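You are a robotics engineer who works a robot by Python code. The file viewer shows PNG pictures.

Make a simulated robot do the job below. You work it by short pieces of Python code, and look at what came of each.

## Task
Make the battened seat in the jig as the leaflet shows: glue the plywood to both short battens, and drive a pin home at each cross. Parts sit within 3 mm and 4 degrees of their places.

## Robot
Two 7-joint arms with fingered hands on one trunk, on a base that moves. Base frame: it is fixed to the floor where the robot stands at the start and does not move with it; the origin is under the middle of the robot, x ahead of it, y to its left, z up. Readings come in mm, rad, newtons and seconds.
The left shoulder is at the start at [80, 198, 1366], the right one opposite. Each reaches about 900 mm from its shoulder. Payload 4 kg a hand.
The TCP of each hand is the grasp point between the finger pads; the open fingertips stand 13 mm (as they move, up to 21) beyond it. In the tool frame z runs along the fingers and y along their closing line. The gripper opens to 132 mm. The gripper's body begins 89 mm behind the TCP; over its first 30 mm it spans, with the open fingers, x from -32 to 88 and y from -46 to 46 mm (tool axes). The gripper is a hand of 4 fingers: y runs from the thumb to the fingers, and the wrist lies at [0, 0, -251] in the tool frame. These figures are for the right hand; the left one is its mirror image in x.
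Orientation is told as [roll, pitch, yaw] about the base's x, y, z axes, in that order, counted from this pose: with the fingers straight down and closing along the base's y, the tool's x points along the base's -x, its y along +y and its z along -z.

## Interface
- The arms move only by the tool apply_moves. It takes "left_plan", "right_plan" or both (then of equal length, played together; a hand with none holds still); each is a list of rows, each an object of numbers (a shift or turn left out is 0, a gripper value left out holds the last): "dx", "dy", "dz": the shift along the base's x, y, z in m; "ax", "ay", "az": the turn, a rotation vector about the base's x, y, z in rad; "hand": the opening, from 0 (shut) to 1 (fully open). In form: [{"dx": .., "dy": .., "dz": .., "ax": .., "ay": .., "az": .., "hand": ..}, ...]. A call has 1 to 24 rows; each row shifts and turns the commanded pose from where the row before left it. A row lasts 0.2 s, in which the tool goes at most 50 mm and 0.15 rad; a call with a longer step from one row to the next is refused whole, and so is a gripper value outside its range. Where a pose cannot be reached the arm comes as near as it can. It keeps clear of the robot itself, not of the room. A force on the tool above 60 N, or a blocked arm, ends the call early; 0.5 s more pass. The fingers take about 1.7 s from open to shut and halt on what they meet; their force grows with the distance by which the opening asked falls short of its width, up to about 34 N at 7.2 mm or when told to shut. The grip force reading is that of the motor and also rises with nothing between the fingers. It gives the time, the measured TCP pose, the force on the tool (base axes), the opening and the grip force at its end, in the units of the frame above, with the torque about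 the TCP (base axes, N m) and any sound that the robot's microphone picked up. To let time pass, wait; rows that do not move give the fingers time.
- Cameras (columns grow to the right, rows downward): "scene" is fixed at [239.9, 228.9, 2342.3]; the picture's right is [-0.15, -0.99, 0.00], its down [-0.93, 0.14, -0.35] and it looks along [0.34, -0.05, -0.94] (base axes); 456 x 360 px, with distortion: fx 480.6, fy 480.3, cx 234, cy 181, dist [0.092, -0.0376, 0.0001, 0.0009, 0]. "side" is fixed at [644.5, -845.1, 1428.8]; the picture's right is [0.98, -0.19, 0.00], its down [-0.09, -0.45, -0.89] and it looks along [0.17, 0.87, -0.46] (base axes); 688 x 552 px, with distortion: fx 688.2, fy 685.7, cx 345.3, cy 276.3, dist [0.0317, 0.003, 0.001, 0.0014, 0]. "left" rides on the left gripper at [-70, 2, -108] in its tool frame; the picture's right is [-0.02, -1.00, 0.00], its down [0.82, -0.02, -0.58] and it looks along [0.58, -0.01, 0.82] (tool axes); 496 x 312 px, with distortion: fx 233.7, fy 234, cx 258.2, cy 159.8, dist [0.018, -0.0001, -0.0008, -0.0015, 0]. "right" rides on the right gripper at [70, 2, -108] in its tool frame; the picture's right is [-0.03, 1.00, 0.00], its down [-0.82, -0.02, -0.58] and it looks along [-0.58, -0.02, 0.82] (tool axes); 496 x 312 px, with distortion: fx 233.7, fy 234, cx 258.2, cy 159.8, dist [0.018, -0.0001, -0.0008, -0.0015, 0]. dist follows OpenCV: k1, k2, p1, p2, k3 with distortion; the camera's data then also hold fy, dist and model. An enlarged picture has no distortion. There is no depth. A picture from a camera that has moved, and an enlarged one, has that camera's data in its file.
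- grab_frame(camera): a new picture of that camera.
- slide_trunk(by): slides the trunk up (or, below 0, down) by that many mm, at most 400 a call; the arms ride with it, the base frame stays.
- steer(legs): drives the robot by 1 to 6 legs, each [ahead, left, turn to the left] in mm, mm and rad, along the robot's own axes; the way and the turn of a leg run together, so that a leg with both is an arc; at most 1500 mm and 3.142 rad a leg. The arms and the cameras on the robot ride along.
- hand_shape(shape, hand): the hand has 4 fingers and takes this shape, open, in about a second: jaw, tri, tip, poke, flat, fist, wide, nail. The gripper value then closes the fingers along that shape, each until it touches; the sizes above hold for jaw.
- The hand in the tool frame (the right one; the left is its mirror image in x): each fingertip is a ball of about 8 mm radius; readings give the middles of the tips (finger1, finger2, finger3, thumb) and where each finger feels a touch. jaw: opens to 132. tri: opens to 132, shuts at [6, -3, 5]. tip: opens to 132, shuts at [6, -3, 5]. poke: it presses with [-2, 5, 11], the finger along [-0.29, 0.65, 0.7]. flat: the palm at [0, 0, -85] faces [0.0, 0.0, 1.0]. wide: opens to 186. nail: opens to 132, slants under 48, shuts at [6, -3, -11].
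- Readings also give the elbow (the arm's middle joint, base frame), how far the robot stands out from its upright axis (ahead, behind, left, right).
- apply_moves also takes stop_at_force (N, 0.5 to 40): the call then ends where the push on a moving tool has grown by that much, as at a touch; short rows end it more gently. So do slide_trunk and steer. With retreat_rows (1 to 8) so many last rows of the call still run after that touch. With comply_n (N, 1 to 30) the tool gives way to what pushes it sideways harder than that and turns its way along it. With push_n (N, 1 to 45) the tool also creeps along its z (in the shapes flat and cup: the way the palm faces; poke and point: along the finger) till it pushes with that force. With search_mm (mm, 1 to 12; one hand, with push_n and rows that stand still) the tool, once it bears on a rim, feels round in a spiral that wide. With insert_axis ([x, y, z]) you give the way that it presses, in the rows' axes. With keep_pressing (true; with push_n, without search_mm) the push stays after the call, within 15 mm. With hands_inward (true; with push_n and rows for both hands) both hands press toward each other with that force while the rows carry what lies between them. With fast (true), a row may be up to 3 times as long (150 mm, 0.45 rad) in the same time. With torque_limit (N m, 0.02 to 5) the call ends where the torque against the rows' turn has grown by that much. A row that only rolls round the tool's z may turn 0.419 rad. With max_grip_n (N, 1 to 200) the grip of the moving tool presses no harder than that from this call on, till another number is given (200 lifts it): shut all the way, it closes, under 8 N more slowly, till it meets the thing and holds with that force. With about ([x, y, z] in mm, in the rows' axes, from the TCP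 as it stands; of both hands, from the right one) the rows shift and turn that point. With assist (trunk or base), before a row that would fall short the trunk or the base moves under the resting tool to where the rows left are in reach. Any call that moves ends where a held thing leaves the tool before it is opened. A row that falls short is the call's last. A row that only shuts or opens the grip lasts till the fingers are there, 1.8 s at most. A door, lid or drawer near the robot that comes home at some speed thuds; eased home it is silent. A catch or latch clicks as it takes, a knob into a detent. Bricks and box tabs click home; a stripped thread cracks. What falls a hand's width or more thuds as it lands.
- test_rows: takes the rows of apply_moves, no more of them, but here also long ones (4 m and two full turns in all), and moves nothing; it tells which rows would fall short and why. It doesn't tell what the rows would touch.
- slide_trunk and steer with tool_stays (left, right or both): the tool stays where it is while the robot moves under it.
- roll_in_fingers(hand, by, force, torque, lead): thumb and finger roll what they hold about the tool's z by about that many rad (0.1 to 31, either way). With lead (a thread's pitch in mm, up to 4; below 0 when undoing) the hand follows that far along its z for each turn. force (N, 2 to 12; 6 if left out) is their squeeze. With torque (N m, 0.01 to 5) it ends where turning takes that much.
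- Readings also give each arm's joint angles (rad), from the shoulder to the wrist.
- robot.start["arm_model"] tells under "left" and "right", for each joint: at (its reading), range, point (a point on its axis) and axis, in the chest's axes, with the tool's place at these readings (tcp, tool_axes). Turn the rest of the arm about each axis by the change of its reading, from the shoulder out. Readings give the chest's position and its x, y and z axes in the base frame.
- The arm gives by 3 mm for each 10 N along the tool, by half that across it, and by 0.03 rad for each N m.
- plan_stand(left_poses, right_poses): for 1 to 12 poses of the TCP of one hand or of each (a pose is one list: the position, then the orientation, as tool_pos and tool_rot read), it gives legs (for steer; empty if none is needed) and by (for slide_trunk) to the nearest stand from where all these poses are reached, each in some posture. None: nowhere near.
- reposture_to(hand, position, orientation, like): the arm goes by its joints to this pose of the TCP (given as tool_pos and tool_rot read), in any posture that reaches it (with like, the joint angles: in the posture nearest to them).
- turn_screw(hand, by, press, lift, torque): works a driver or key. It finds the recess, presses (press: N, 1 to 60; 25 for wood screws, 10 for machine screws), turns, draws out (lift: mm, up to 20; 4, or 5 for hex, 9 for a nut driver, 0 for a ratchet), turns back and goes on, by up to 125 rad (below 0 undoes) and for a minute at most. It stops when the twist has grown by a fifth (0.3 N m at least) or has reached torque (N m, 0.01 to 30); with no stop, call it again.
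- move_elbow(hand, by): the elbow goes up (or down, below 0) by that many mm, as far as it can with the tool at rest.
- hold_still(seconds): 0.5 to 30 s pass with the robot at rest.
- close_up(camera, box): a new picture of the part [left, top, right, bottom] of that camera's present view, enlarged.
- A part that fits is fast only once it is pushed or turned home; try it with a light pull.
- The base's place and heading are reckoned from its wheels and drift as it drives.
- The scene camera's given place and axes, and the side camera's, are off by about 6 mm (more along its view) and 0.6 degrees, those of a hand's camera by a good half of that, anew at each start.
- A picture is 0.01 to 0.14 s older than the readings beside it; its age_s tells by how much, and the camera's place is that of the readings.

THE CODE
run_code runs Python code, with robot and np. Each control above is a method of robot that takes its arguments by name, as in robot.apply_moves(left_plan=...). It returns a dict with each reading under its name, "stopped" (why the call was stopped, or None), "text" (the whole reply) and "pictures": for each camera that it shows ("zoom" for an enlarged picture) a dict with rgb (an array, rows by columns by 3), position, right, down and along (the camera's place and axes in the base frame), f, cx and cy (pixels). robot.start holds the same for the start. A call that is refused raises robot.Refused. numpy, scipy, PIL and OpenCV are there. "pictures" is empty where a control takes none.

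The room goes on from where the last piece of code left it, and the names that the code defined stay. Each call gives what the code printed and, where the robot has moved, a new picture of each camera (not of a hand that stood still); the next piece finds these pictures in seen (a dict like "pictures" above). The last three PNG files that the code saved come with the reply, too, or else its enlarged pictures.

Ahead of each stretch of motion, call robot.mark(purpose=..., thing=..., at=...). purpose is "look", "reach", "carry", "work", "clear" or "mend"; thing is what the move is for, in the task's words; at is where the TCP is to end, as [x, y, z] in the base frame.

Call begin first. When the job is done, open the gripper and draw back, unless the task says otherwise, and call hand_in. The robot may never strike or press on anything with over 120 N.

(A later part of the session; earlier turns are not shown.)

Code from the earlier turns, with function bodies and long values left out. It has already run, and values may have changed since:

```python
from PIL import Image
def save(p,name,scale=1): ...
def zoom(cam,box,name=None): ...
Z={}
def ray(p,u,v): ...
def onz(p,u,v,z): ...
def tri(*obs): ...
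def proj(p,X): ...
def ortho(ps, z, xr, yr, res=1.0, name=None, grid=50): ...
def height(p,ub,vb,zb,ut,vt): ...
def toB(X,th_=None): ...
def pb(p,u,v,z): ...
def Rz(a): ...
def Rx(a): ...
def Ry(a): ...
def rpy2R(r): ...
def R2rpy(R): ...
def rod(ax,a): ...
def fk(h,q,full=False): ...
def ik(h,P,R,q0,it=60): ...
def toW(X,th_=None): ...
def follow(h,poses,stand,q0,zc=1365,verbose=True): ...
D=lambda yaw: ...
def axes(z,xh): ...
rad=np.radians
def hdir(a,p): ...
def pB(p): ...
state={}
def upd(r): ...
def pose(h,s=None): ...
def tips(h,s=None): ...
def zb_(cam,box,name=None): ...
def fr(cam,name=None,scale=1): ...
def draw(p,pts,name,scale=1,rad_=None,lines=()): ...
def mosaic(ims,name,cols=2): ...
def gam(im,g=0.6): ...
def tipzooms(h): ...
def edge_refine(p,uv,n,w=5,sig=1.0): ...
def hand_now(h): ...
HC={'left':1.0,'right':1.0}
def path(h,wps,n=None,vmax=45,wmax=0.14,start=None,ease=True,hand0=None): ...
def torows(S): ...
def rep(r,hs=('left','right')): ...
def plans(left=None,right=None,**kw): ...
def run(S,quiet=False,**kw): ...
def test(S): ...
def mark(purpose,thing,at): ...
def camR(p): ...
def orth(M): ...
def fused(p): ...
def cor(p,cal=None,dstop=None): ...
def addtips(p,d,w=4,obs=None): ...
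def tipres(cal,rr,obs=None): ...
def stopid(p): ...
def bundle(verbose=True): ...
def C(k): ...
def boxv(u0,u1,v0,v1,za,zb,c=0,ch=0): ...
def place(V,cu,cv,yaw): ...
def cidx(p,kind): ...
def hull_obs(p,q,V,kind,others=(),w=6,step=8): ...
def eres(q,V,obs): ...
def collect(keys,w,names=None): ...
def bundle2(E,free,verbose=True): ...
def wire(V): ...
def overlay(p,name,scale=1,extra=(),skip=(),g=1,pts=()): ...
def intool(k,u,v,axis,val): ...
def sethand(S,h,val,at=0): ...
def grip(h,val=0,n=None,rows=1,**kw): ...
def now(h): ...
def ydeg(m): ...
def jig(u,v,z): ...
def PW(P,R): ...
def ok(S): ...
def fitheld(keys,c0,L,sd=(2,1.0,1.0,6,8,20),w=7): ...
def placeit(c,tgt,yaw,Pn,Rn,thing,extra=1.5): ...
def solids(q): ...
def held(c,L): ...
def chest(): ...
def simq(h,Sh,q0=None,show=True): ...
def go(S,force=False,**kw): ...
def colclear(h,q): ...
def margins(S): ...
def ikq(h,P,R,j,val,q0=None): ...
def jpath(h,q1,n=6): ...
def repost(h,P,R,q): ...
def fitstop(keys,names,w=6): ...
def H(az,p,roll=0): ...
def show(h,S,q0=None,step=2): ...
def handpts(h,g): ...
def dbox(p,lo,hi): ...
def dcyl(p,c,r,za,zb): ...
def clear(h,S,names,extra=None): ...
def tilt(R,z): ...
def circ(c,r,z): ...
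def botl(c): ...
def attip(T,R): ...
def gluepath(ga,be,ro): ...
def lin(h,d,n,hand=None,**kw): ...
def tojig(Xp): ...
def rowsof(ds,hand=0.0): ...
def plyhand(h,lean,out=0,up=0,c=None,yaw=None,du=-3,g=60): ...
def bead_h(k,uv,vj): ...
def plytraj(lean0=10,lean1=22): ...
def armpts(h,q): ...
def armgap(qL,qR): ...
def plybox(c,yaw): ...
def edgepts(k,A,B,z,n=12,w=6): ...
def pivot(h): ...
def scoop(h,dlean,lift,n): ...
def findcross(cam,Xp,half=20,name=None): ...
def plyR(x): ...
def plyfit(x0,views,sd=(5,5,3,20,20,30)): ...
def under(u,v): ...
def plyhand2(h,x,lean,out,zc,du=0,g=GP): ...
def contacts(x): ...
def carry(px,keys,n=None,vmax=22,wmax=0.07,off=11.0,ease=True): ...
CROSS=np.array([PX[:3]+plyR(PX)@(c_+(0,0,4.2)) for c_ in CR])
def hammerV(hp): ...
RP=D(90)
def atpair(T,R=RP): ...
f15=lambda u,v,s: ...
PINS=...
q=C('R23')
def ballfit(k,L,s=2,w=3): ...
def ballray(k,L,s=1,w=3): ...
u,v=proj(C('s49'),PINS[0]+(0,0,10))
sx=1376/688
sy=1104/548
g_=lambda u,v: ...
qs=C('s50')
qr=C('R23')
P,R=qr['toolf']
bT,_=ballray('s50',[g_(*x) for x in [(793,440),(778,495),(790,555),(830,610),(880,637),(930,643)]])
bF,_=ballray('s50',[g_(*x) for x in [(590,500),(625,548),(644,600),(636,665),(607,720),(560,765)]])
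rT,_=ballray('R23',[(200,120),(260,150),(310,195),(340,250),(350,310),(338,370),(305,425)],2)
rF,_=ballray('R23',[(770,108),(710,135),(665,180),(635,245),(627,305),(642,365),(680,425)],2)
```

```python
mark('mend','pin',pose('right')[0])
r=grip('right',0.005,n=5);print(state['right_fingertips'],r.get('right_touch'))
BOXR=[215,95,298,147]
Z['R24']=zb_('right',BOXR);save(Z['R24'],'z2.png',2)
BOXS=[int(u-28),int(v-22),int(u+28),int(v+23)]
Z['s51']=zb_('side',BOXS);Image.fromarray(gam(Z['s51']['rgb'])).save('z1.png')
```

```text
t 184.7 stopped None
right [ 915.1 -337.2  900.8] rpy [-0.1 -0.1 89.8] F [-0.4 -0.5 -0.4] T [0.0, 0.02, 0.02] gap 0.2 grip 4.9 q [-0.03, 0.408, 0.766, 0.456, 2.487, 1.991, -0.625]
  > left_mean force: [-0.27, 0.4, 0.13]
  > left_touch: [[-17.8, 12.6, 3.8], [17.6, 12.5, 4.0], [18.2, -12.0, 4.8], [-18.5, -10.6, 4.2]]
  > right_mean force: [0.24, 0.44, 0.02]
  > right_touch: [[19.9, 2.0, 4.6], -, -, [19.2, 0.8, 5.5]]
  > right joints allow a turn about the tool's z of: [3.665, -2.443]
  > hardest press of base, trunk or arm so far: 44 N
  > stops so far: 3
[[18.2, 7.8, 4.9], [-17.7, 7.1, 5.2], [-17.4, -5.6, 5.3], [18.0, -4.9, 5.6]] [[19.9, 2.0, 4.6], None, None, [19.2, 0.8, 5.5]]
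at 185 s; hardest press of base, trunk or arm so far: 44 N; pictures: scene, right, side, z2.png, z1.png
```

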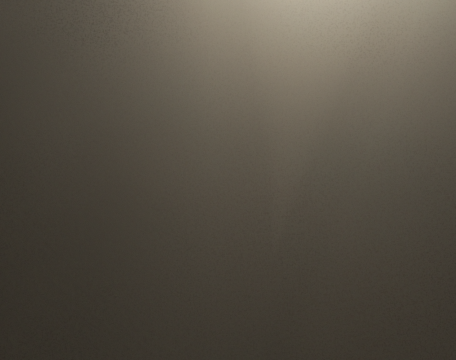

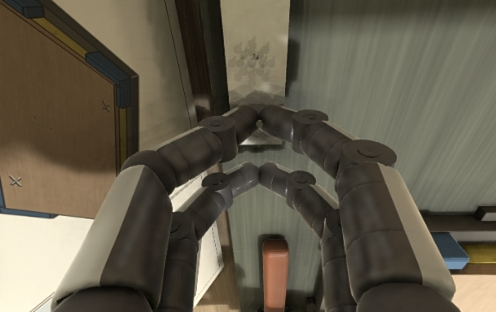

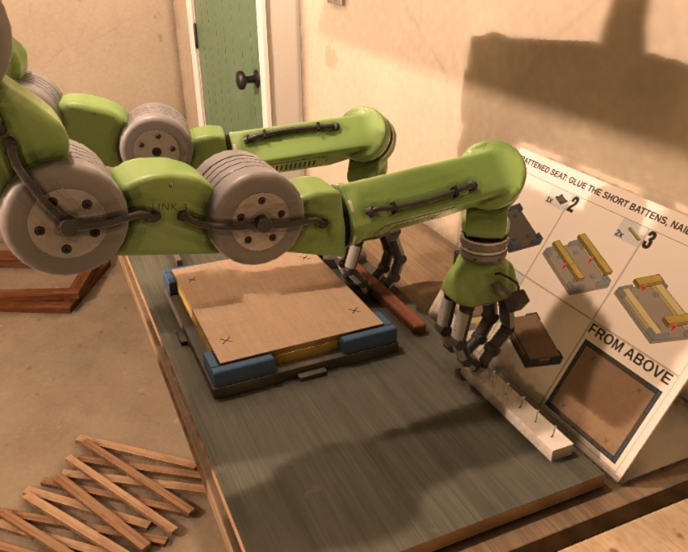

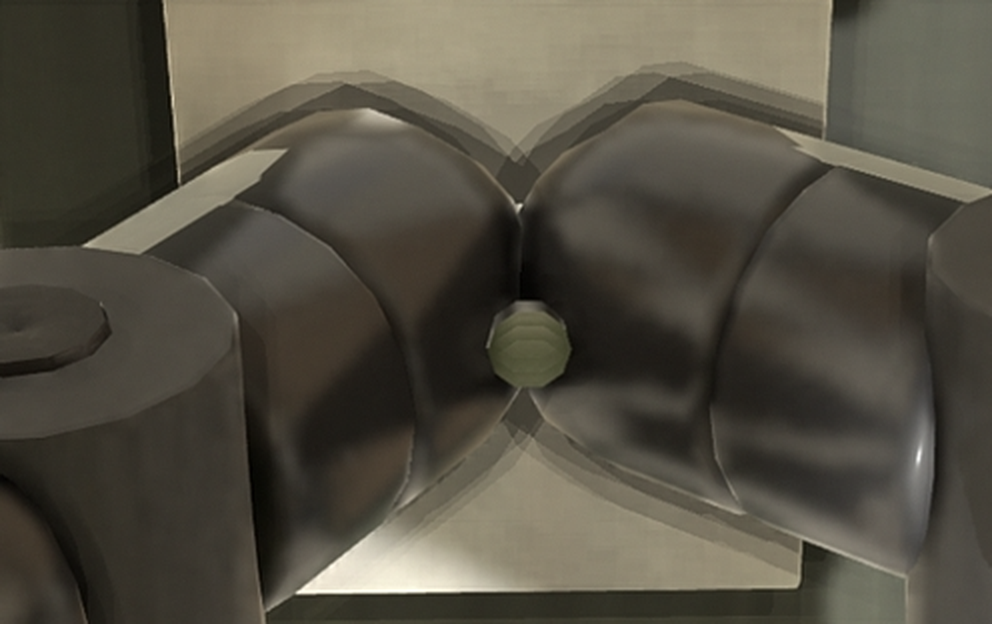

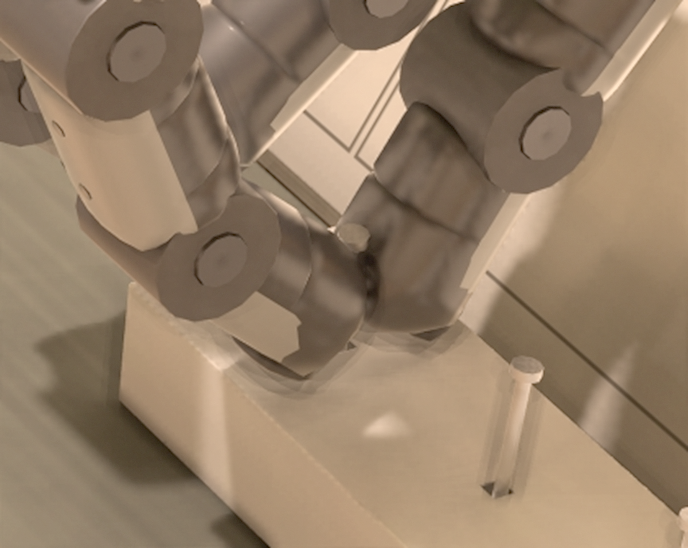

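```python
mark('carry','pin',pose('right')[0]+(0,1,5))
r=upd(robot.apply_moves(right_plan=rowsof([(1.0,0.6,1.5),(0.3,0.5,3.0)],hand=None)))
rep(r,('right',));print(state['right_fingertips'],r.get('right_touch'))
Z['R25']=zb_('right',BOXR);Z['s52']=zb_('side',BOXS)
r=upd(robot.hold_still(seconds=1.5));print(r['t'],state['right_fingertips'],r.get('right_touch'),state['right_grasp_force'])
Z['R26']=zb_('right',BOXR);Z['s53']=zb_('side',BOXS)
mosaic([gam(Z[k]['rgb']) for k in('R24','R25','R26')],'z2.png',2);mosaic([gam(Z[k]['rgb']) for k in('s52','s53')],'z1.png',2)
```

```text
t 185.6 stopped None
right [ 916.  -334.5  906.5] rpy [-0.1  0.  89.8] F [ 0.2 -0.5  0.5] T [0.01, 0.03, 0.02] gap 0.2 grip 3.8 q [-0.033, 0.408, 0.777, 0.456, 2.48, 2.004, -0.628]
  > left_touch: [[-17.6, 13.2, 3.6], [18.2, 12.3, 4.0], [17.4, -12.2, 4.8], [-17.7, -10.9, 4.8]]
  > right joints allow a turn about the tool's z of: [3.665, -2.443]
  > hardest press of base, trunk or arm so far: 44 N
  > stops so far: 3
[[17.8, 5.6, 4.0], [-17.7, 7.1, 5.2], [-17.4, -5.6, 5.3], [18.3, -3.7, 5.4]] None
187.1 [[18.0, 4.3, 4.4], [-17.7, 7.1, 5.2], [-17.9, -4.8, 5.4], [18.6, -3.8, 3.9]] None 5.0
at 187 s; hardest press of base, trunk or arm so far: 44 N; pictures: scene, right, side, z2.png, z1.png
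```

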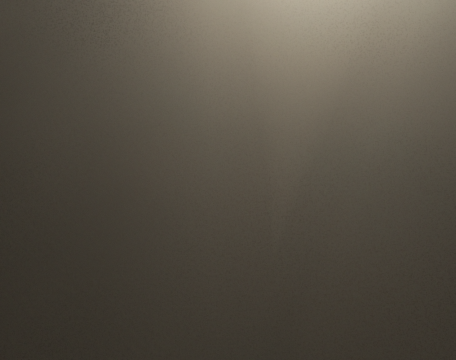

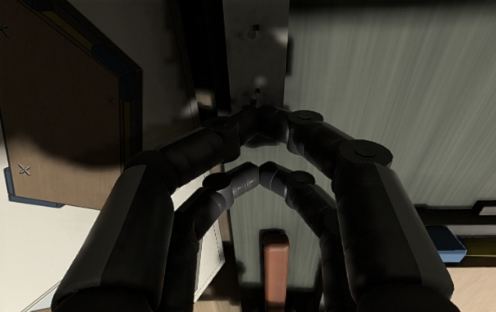

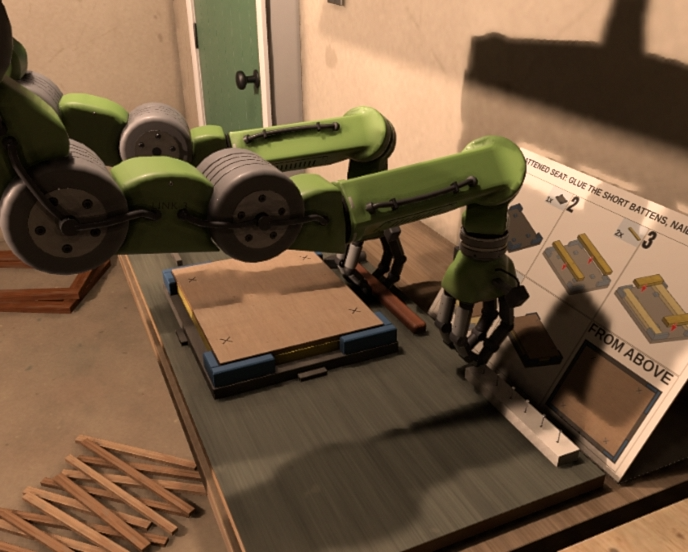

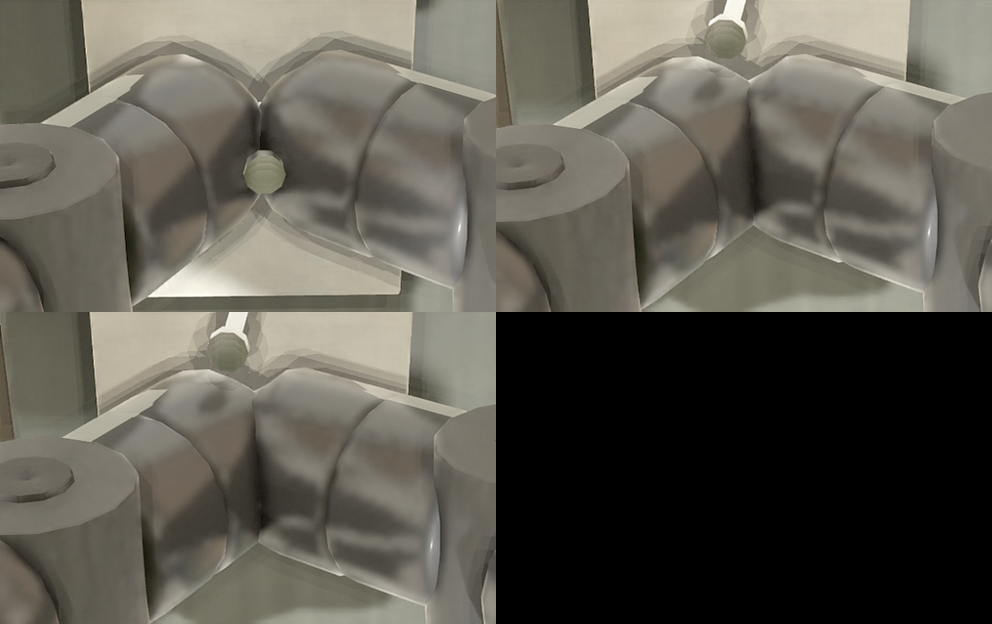

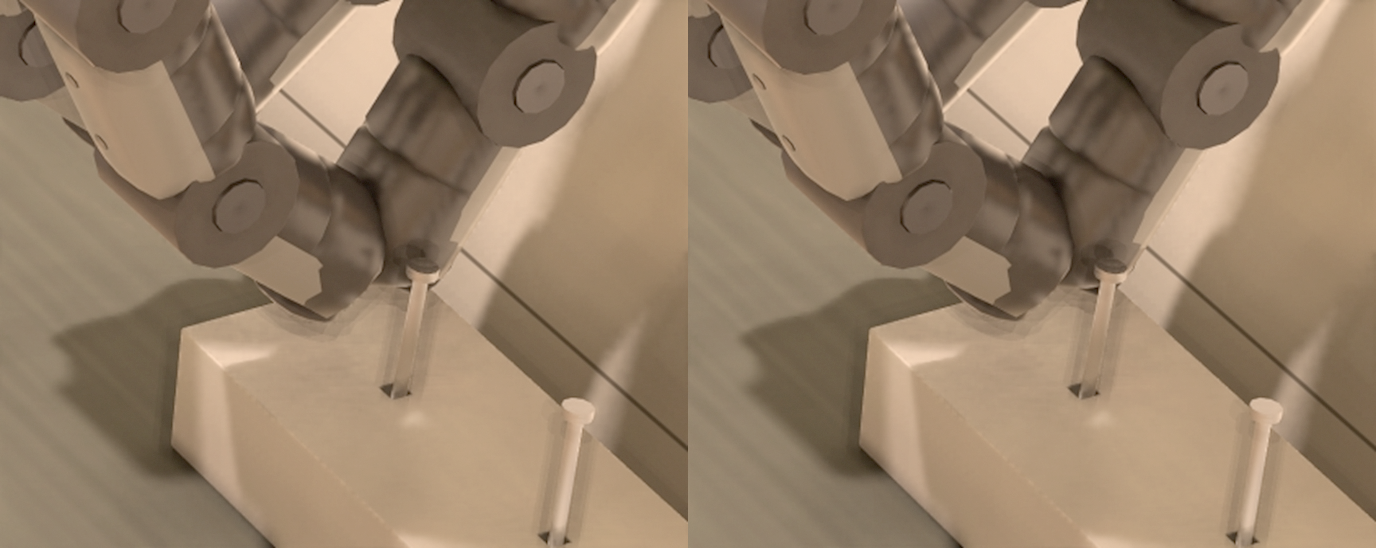

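```python
Z['s54']=zb_('side',[455,355,593,465]);Image.fromarray(gam(Z['s54']['rgb'])).resize((1032,822),Image.BICUBIC).save('z1.png');print(Z['s54']['rgb'].shape)
print(robot.start['arm_model']['right'])
```

```text
(548, 688, 3)
{'at': [-0.50929, -0.50126, 1.3001, 1.2617, 1.84673, 2.86007, 0.78522], 'range': [[-1.8675, 1.8675], [-1.15192, 2.16421], [-0.45379, 1.65806], [0.03491, 2.56563], [-2.86234, 2.86234], [-2.86234, 2.86234], [-3.00197, 3.00197]], 'point': [[78.2, -198.5, 100.1], [78.3, -198.5, 0.1], [8.1, -237.7, -147.3], [135.2, -166.7, -238.4], [225.2, -116.4, -224.1], [384.9, -27.2, -126.3], [385.0, -27.2, -196.3]], 'axis': [[0.0012, 0.0007, -1.0], [0.4876, -0.8731, 0.0], [0.4876, -0.8731, 0.0], [0.4876, -0.8731, 0.0], [0.7699, 0.43, 0.4717], [0.6131, 0.6126, -0.4988], [0.0015, 0.0007, -1.0]], 'slides': [False, False, False, False, False, False, False], 'tcp': [385.3, -27.0, -377.6], 'tool_axes': [[-1.0, 0.0, -0.0015], [0.0, 1.0, 0.0007], [0.0015, 0.0007, -1.0]]}
at 187 s; hardest press of base, trunk or arm so far: 44 N; pictures: z1.png
```

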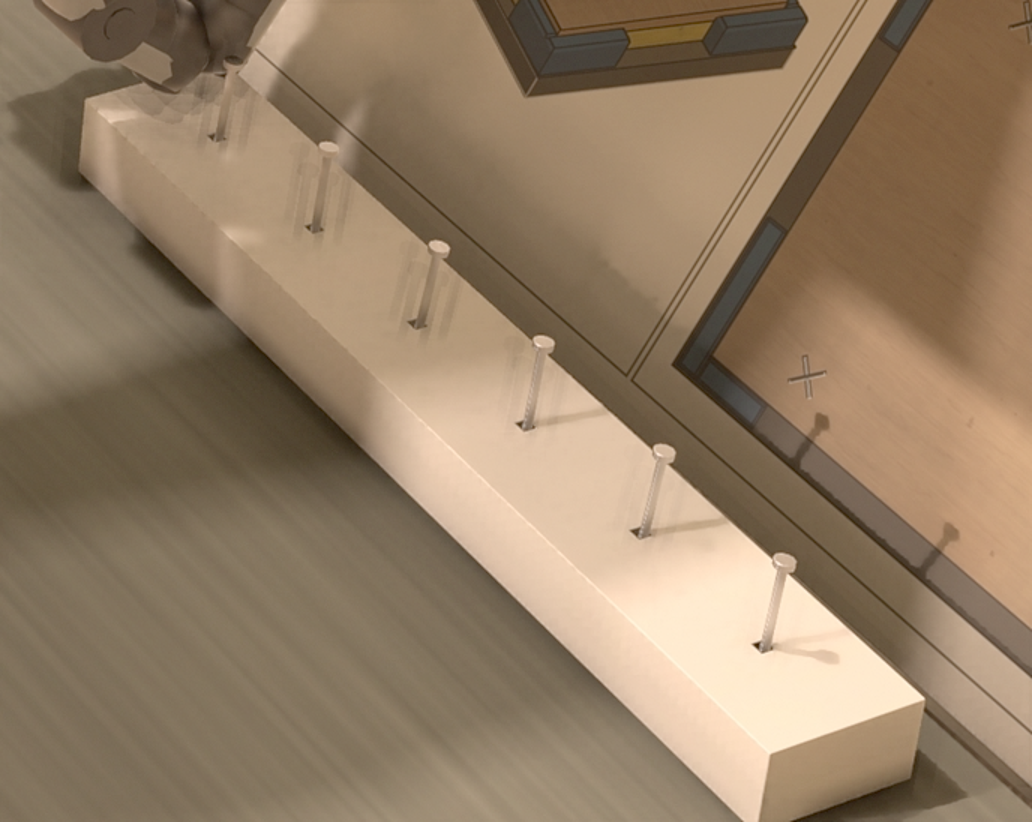

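```python
q=C('s54')
holes=[(217,137),(314,228),(417,324),(526,426),(641,533),(763,647)];heads=[(232,62),(328,148),(439,247),(543,343),(663,453),(784,562)]
PINS=np.array([onz(q,*f15(*a,1.5),884.5) for a in holes]);HEADS=np.array([onz(q,*f15(*b,1.5),900.3) for b in heads]);print(np.c_[PINS,HEADS])
def LE(phi,t):
    c,s=np.cos(rad(phi)),np.sin(rad(phi));z=np.array([-np.sin(rad(t))*c,-np.sin(rad(t))*s,-np.cos(rad(t))]);x=np.array([np.cos(rad(t))*c,np.cos(rad(t))*s,-np.sin(rad(t))])
    return np.c_[x,np.cross(z,x),z]
print(np.round(LE(-90,0)-RP,3))
CN=['NR','NL','FL','FR'];CR=dict(zip(CN,CROSS))
st=now('right')
pk=atpair(PINS[0]+(0,0,11),LE(-90,45))
S1=path('right',[(pk[0],pk[1],None)],start=st);Q=simq('right',S1);qpk=Q[-1]
for n in CN:
    for phi in(-45,-62,-90,-110,-135,-160,-180):
        T=atpair(CR[n]+(0,0,10),LE(phi,45))
        S=path('right',[(pk[0]+(0,0,60),pk[1],None),(T[0]+(0,0,30),T[1],None),(T[0],T[1],None)],start=pk)
        Q=simq('right',S,qpk,show=False);Cp,Cr=chest();e=np.linalg.norm(Cr@fk('right',Q[-1])[0]+Cp-T[0])
        print(n,phi,np.round(Q[-1],2).tolist(),'err',round(e,1),'col',round(min(colclear('right',x) for x in Q)),'maxj',np.round(np.abs(Q[:,4:]).max(0),2).tolist())
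```

```text
[[ 916.  -364.4  884.5  917.5 -364.4  900.3]
 [ 915.3 -394.4  884.5  917.1 -393.4  900.3]
 [ 914.7 -424.5  884.5  916.8 -425.   900.3]
 [ 914.  -454.6  884.5  915.9 -453.7  900.3]
 [ 913.4 -484.5  884.5  915.1 -484.9  900.3]
 [ 912.8 -514.6  884.5  914.6 -514.   900.3]]
[[ 0.  0. -0.]
 [ 0. -0.  0.]
 [-0.  0.  0.]]
right end [0.31, 0.68, 0.03, 1.01, 2.86, 2.5, -1.13] min [-0.04, 0.41, -0.27, 0.45, 2.48, 2.0, -1.13] max [0.31, 0.83, 0.77, 1.18, 2.86, 2.5, -0.62] err 0.167
NR -45 [-0.15, -0.58, 1.46, 0.74, 2.61, 2.79, -1.67] err 0.2 col 20 maxj [2.86, 2.86, 1.7]
NR -62 [-0.1, 0.18, -0.45, 2.24, 2.72, 2.86, -1.27] err 17.8 col 117 maxj [2.86, 2.86, 1.38]
NR -90 [-0.02, -0.16, -0.02, 2.3, 2.86, 2.65, -0.7] err 24.3 col 68 maxj [2.86, 2.8, 1.13]
NR -110 [-0.21, -0.18, -0.2, 2.57, 2.86, 2.26, -0.03] err 25.5 col 60 maxj [2.86, 2.69, 1.13]
NR -135 [-0.57, -0.54, -0.12, 2.57, 2.86, 1.36, 0.99] err 10.2 col 53 maxj [2.86, 2.64, 1.13]
NR -160 [-0.94, -0.57, -0.03, 2.48, 2.29, 1.45, 1.75] err 0.1 col 61 maxj [2.86, 2.61, 1.75]
NR -180 [-1.16, -0.4, -0.04, 2.4, 1.82, 1.91, 1.97] err 0.1 col 60 maxj [2.86, 2.6, 1.97]
NL -45 [-0.61, 0.52, -0.34, 1.78, 2.86, 2.65, -0.95] err 15.7 col 105 maxj [2.86, 2.86, 1.37]
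NL -62 [-0.63, 0.25, 0.0, 1.86, 2.86, 2.54, -0.56] err 35.5 col 106 maxj [2.86, 2.74, 1.17]
NL -90 [-0.79, 0.08, -0.04, 2.16, 2.86, 2.05, 0.27] err 37.8 col 97 maxj [2.86, 2.67, 1.13]
NL -110 [-0.9, -0.08, -0.03, 2.17, 2.86, 1.58, 0.82] err 9.8 col 87 maxj [2.86, 2.64, 1.13]
NL -135 [-1.11, 0.01, -0.25, 2.26, 2.47, 1.5, 1.44] err 0.1 col 84 maxj [2.86, 2.62, 1.44]
NL -160 [-1.3, 0.13, -0.25, 2.13, 1.96, 1.81, 1.83] err 0.1 col 76 maxj [2.86, 2.6, 1.83]
NL -180 [-1.36, 0.2, -0.08, 1.86, 1.63, 2.13, 1.98] err 0.1 col 74 maxj [2.86, 2.59, 1.98]
FL -45 [-0.43, 0.85, -0.05, 0.91, 2.86, 2.51, -1.18] err 52.1 col 185 maxj [2.86, 2.61, 1.23]
FL -62 [-0.43, 0.67, 0.02, 1.2, 2.86, 2.48, -0.82] err 59.6 col 166 maxj [2.86, 2.62, 1.16]
FL -90 [-0.51, 0.47, 0.03, 1.6, 2.86, 2.17, -0.06] err 56.5 col 134 maxj [2.86, 2.61, 1.13]
FL -110 [-0.61, 0.33, 0.03, 1.72, 2.86, 1.78, 0.5] err 34.8 col 114 maxj [2.86, 2.6, 1.13]
FL -135 [-0.66, 0.39, -0.31, 1.87, 2.84, 1.38, 1.06] err 0.1 col 115 maxj [2.86, 2.59, 1.13]
FL -160 [-0.84, 0.33, -0.12, 1.72, 2.36, 1.46, 1.63] err 0.1 col 105 maxj [2.86, 2.59, 1.63]
FL -180 [-0.94, 0.46, -0.14, 1.57, 2.02, 1.66, 1.97] err 0.1 col 102 maxj [2.86, 2.59, 1.97]
FR -45 [-0.09, 0.61, 0.38, 0.56, 2.61, 2.73, -1.72] err 0.1 col 172 maxj [2.86, 2.86, 1.76]
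FR -62 [-0.05, 0.58, -0.0, 1.19, 2.77, 2.71, -1.34] err 0.1 col 179 maxj [2.86, 2.86, 1.39]
FR -90 [-0.02, 0.35, 0.03, 1.66, 2.86, 2.56, -0.71] err 31.7 col 150 maxj [2.86, 2.64, 1.13]
FR -110 [-0.1, 0.22, 0.03, 1.93, 2.86, 2.32, -0.15] err 40.6 col 125 maxj [2.86, 2.62, 1.13]
FR -135 [-0.25, 0.18, -0.27, 2.23, 2.86, 1.79, 0.58] err 23.0 col 90 maxj [2.86, 2.59, 1.13]
FR -160 [-0.39, -0.0, -0.14, 2.15, 2.69, 1.46, 1.19] err 0.1 col 83 maxj [2.86, 2.59, 1.19]
FR -180 [-0.57, 0.07, -0.18, 2.12, 2.27, 1.59, 1.62] err 0.1 col 89 maxj [2.86, 2.59, 1.62]
at 187 s; hardest press of base, trunk or arm so far: 44 N; pictures: none, as the robot has not moved
```

```python
Z['R27']=zb_('right',[215,78,298,130]);Image.fromarray(gam(Z['R27']['rgb'],0.5)).resize((992,624),Image.BICUBIC).save('z2.png')
Z['s55']=zb_('side',BOXS);Image.fromarray(gam(Z['s55']['rgb'],0.5)).resize((1376,1096),Image.BICUBIC).save('z1.png')
print(C('R27')['toolf'][0],pose('right')[0],C('R25')['toolf'][0])
```

```text
[ 916.2 -335.2  906.1] [ 915.9 -334.5  906.3] [ 916.3 -335.3  906.3]
at 187 s; hardest press of base, trunk or arm so far: 44 N; pictures: z2.png, z1.png
```

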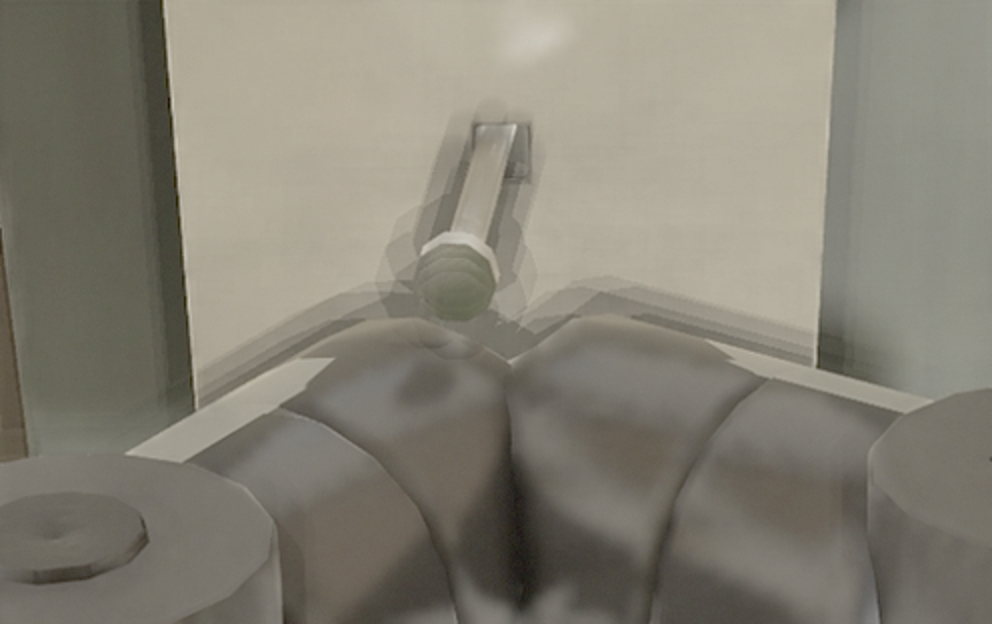

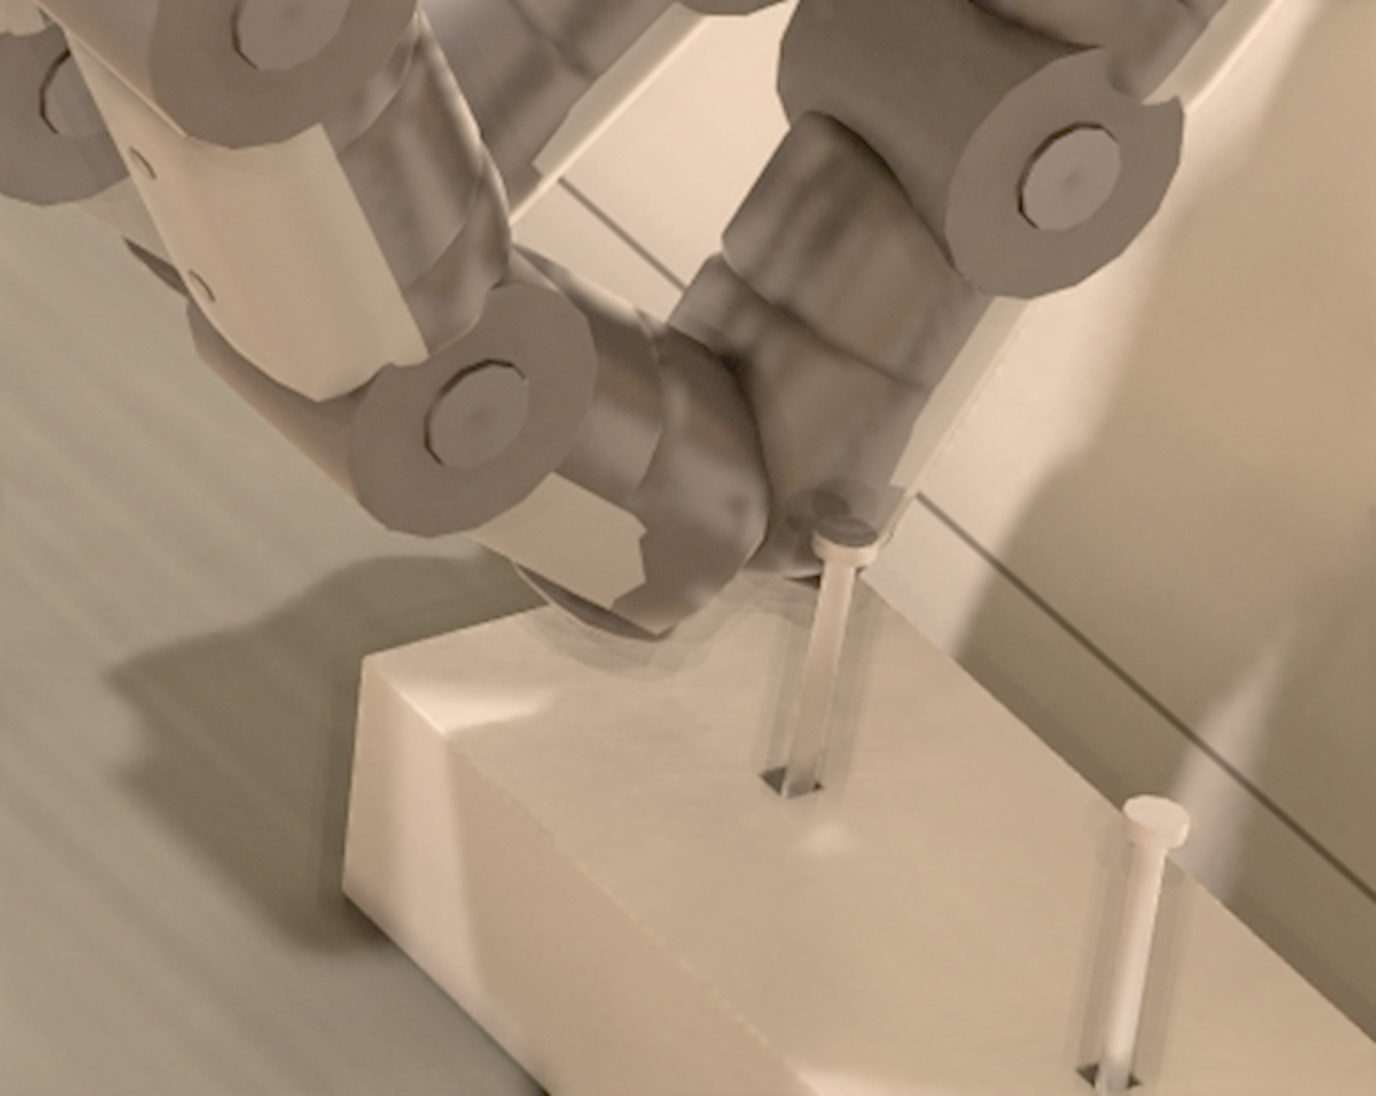

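```python
qs=C('s55');qr=C('R27');P,R=qr['toolf']
for n,a,b in [('head',f15(846,530,2),f15(457,282,2)),('hole',f15(791,782,2),f15(502,151,2))]:
    X,e=tri((qs,*a),(qr,*b));print(n,X,R.T@(X-P),e)
print(intool('R27',*f15(457,282,2),2,5.8),intool('R27',*f15(502,151,2),2,21.6))
d=np.array([0.5,-11.1,-4.9]);mark('mend','pin',P+d)
r=upd(robot.apply_moves(right_plan=rowsof([(0,0,0),(0,-1,0),(0.3,-4.5,-2),(0.2,-4.1,-2.2),(0,-1.5,-0.7)],hand=9/132),max_grip_n=5));HC['right']=9/132
rep(r,('right',));print(state['right_fingertips'],r.get('right_touch'))
Z['R28']=zb_('right',BOXR);Image.fromarray(gam(Z['R28']['rgb'],0.5)).resize((992,624),Image.BICUBIC).save('z2.png')
BOXS=[BOXS[0]+6,BOXS[1]+4,BOXS[2]+6,BOXS[3]+4]
Z['s56']=zb_('side',BOXS);Image.fromarray(gam(Z['s56']['rgb'],0.5)).resize((1376,1096),Image.BICUBIC).save('z1.png');print(C('R28')['toolf'][0])
```

```text
head [ 917.5 -364.   900.8] [28.8 -1.4  5.3] [0.6, 0.6]
hole [ 915.7 -363.9  884.5] [28.8  0.4 21.6] [0.6, 0.6]
[28.2 -1.1  5.8] [28.3  0.8 21.6]
t 189.2 stopped None
right [ 916.7 -347.7  899.5] rpy [-0.1 -0.1 89.8] F [ 0.6 -0.1 -0.1] T [0.02, -0.0, -0.03] gap 9.5 grip 0.1 q [-0.01, 0.417, 0.757, 0.452, 2.489, 1.988, -0.641]
  > left_touch: [[-18.3, 13.2, 4.1], [17.5, 11.6, 3.3], [17.9, -11.9, 4.8], [-17.8, -10.7, 5.1]]
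  > right joints allow a turn about the tool's z of: [3.665, -2.443]
  > hardest press of base, trunk or arm so far: 44 N
  > stops so far: 3
[[18.2, 12.5, 5.0], [-17.8, 13.3, 4.6], [-18.3, -12.6, 4.6], [18.3, -12.7, 5.4]] None
[ 917.2 -346.9  900.5]
at 189 s; hardest press of base, trunk or arm so far: 44 N; pictures: scene, right, side, z2.png, z1.png
```

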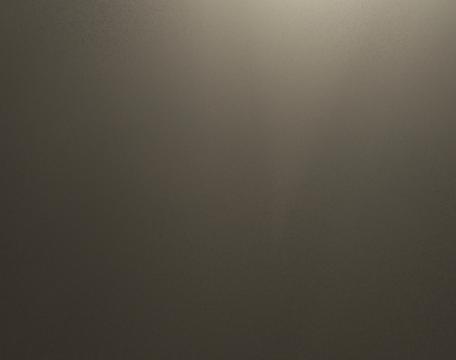

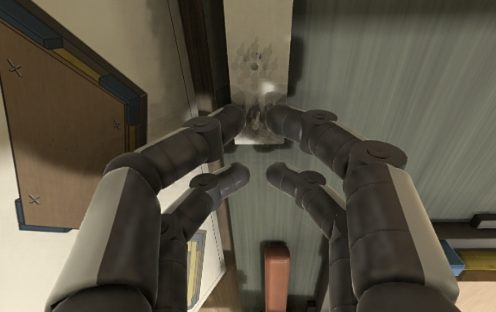

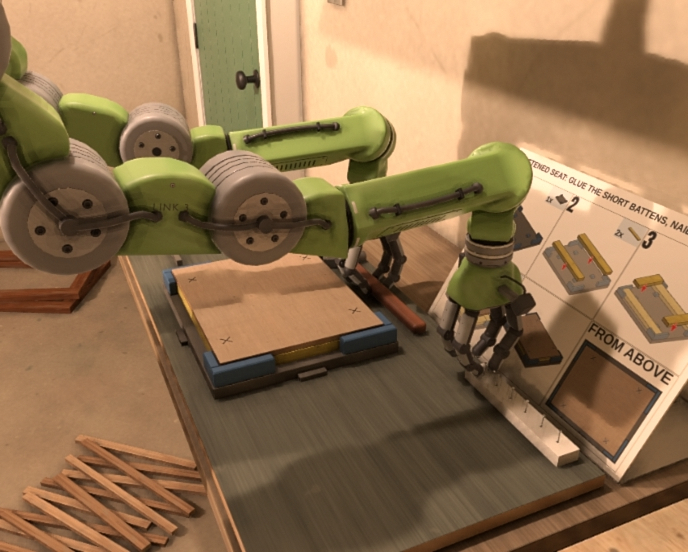

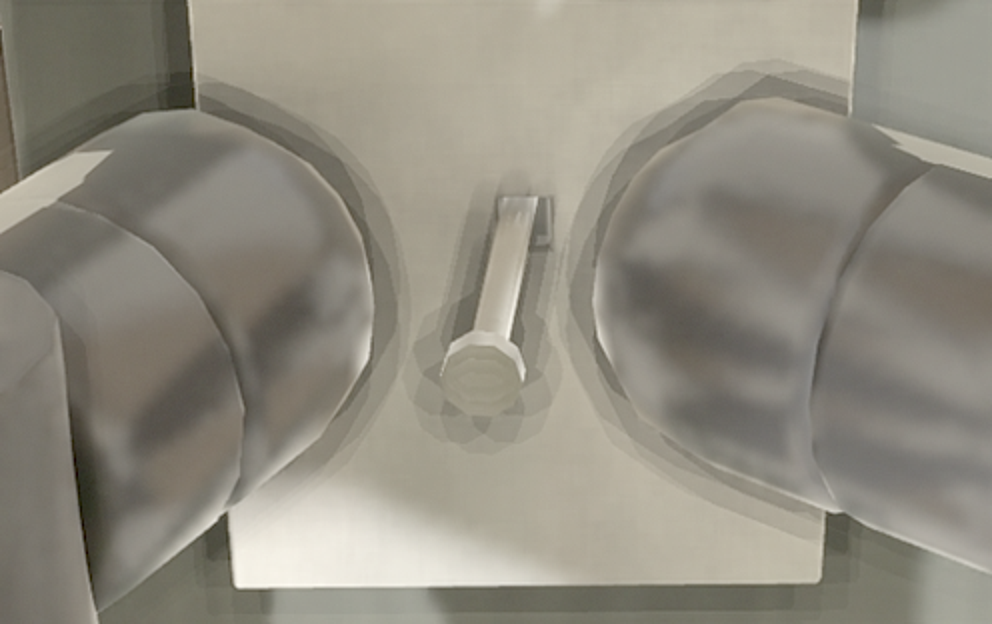

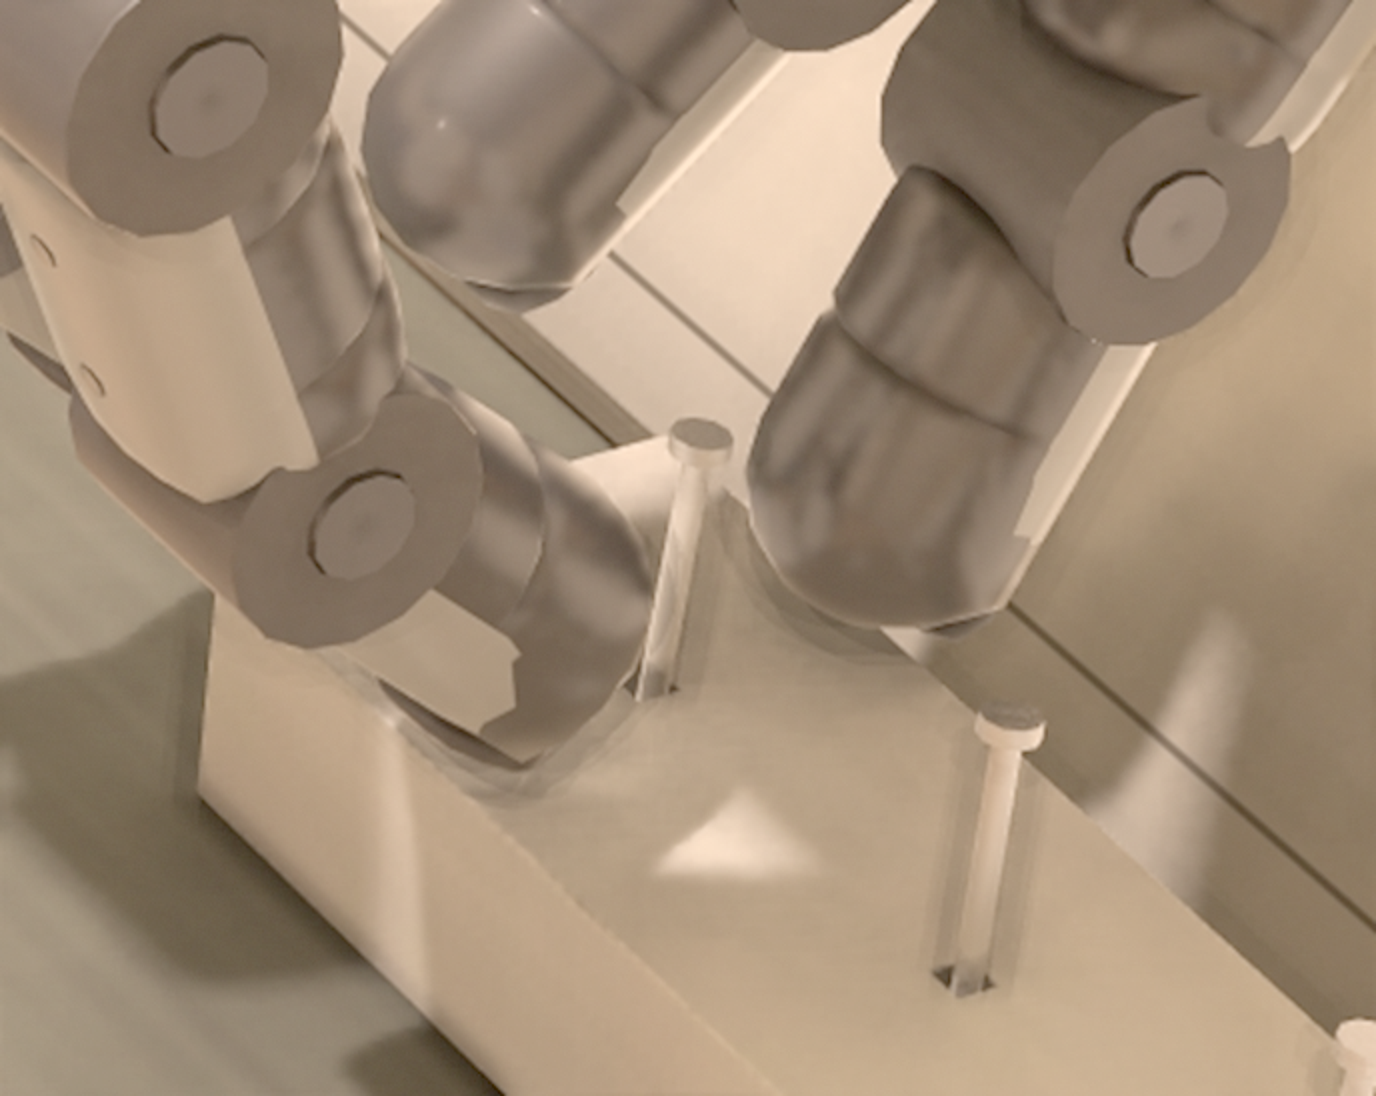

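```python
def offs(ks,kr,sT,sF,rT,rF,sH,rH,sO=None,rO=None):
    qs=C(ks);qr=C(kr);P,R=qr['toolf'];o={}
    L=[('thumb',ballray(ks,sT,2)[0],ballray(kr,rT,2)[0]),('finger',ballray(ks,sF,2)[0],ballray(kr,rF,2)[0]),('head',f15(*sH,2),f15(*rH,2))]
    if sO: L.append(('hole',f15(*sO,2),f15(*rO,2)))
    for n,a,b in L:
        X,e=tri((qs,*a),(qr,*b));o[n]=R.T@(X-P);print(n,X,np.round(o[n],2).tolist(),e)
    return o
np.set_printoptions(precision=2)
o=offs('s56','R28',[(765,405),(747,465),(758,530),(800,590),(850,617),(905,627)],[(590,483),(630,525),(652,575),(640,660),(605,708),(560,748)],
 [(215,115),(280,148),(335,195),(365,250),(374,310),(362,370),(330,425)],[(735,108),(675,138),(630,182),(602,245),(594,305),(610,365),(648,425)],(700,438),(483,382),(655,692),(517,215))
for L in ([(215,115),(280,148),(335,195),(365,250),(374,310),(362,370),(330,425)],[(735,108),(675,138),(630,182),(602,245),(594,305),(610,365),(648,425)]):
    oo,a,sn=ballfit('R28',L);t=(5-oo[2])/a[2];print(oo+a*t,'r',t*sn)
```

```text
thumb [ 930.44 -365.17  894.16] [18.29, -13.29, 6.35] [0.2, 0.2]
finger [ 904.82 -365.14  893.9 ] [18.33, 12.32, 6.57] [0.4, 0.4]
head [ 917.63 -364.19  900.37] [17.33, -0.49, 0.12] [0.3, 0.3]
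hole [ 916.15 -364.5   884.09] [17.68, 1.01, 16.4] [0.3, 0.3]
[ 18.71 -12.97   5.  ] r 7.89207408732796
[18.66 12.42  5.  ] r 7.881987338933024
at 189 s; hardest press of base, trunk or arm so far: 44 N; pictures: none, as the robot has not moved
```

```python
r=upd(robot.apply_moves(right_plan=rowsof([(-1.0,0.6,0.3)],hand=None)+[{'hand':2.6/132}]));HC['right']=2.6/132
rep(r,('right',));print(state['right_fingertips'],r.get('right_touch'))
def look2(tag,g=0.55):
    Z['R'+tag]=zb_('right',BOXR);Image.fromarray(gam(Z['R'+tag]['rgb'],g)).resize((992,624),Image.BICUBIC).save('z2.png')
    Z['s'+tag]=zb_('side',BOXS);a=Z['s'+tag]['rgb'];Image.fromarray(gam(a,g)).resize((a.shape[1]*2,a.shape[0]*2),Image.BICUBIC).save('z1.png');print(C('R'+tag)['toolf'][0])
look2('a1')
```

```text
t 190.4 stopped None
right [ 916.23 -348.45  900.5 ] rpy [-0.06 -0.11 89.75] F [ 0.56 -0.65 -0.7 ] T [-0.0, -0.05, 0.02] gap 3.9 grip 2.9 q [-0.01, 0.41, 0.763, 0.456, 2.489, 1.99, -0.641]
  > left_touch: [[-17.3, 12.7, 3.6], [18.1, 12.5, 3.9], [17.4, -11.7, 4.9], [-18.0, -11.3, 5.7]]
  > right joints allow a turn about the tool's z of: [3.665, -2.443]
  > hardest press of base, trunk or arm so far: 44 N
  > stops so far: 3
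[[17.9, 3.5, 2.0], [-18.2, 7.0, 2.8], [-18.5, -7.4, 2.9], [17.9, -5.2, 2.7]] None
[ 915.73 -347.47  900.99]
at 190 s; hardest press of base, trunk or arm so far: 44 N; pictures: scene, right, side, z2.png, z1.png
```

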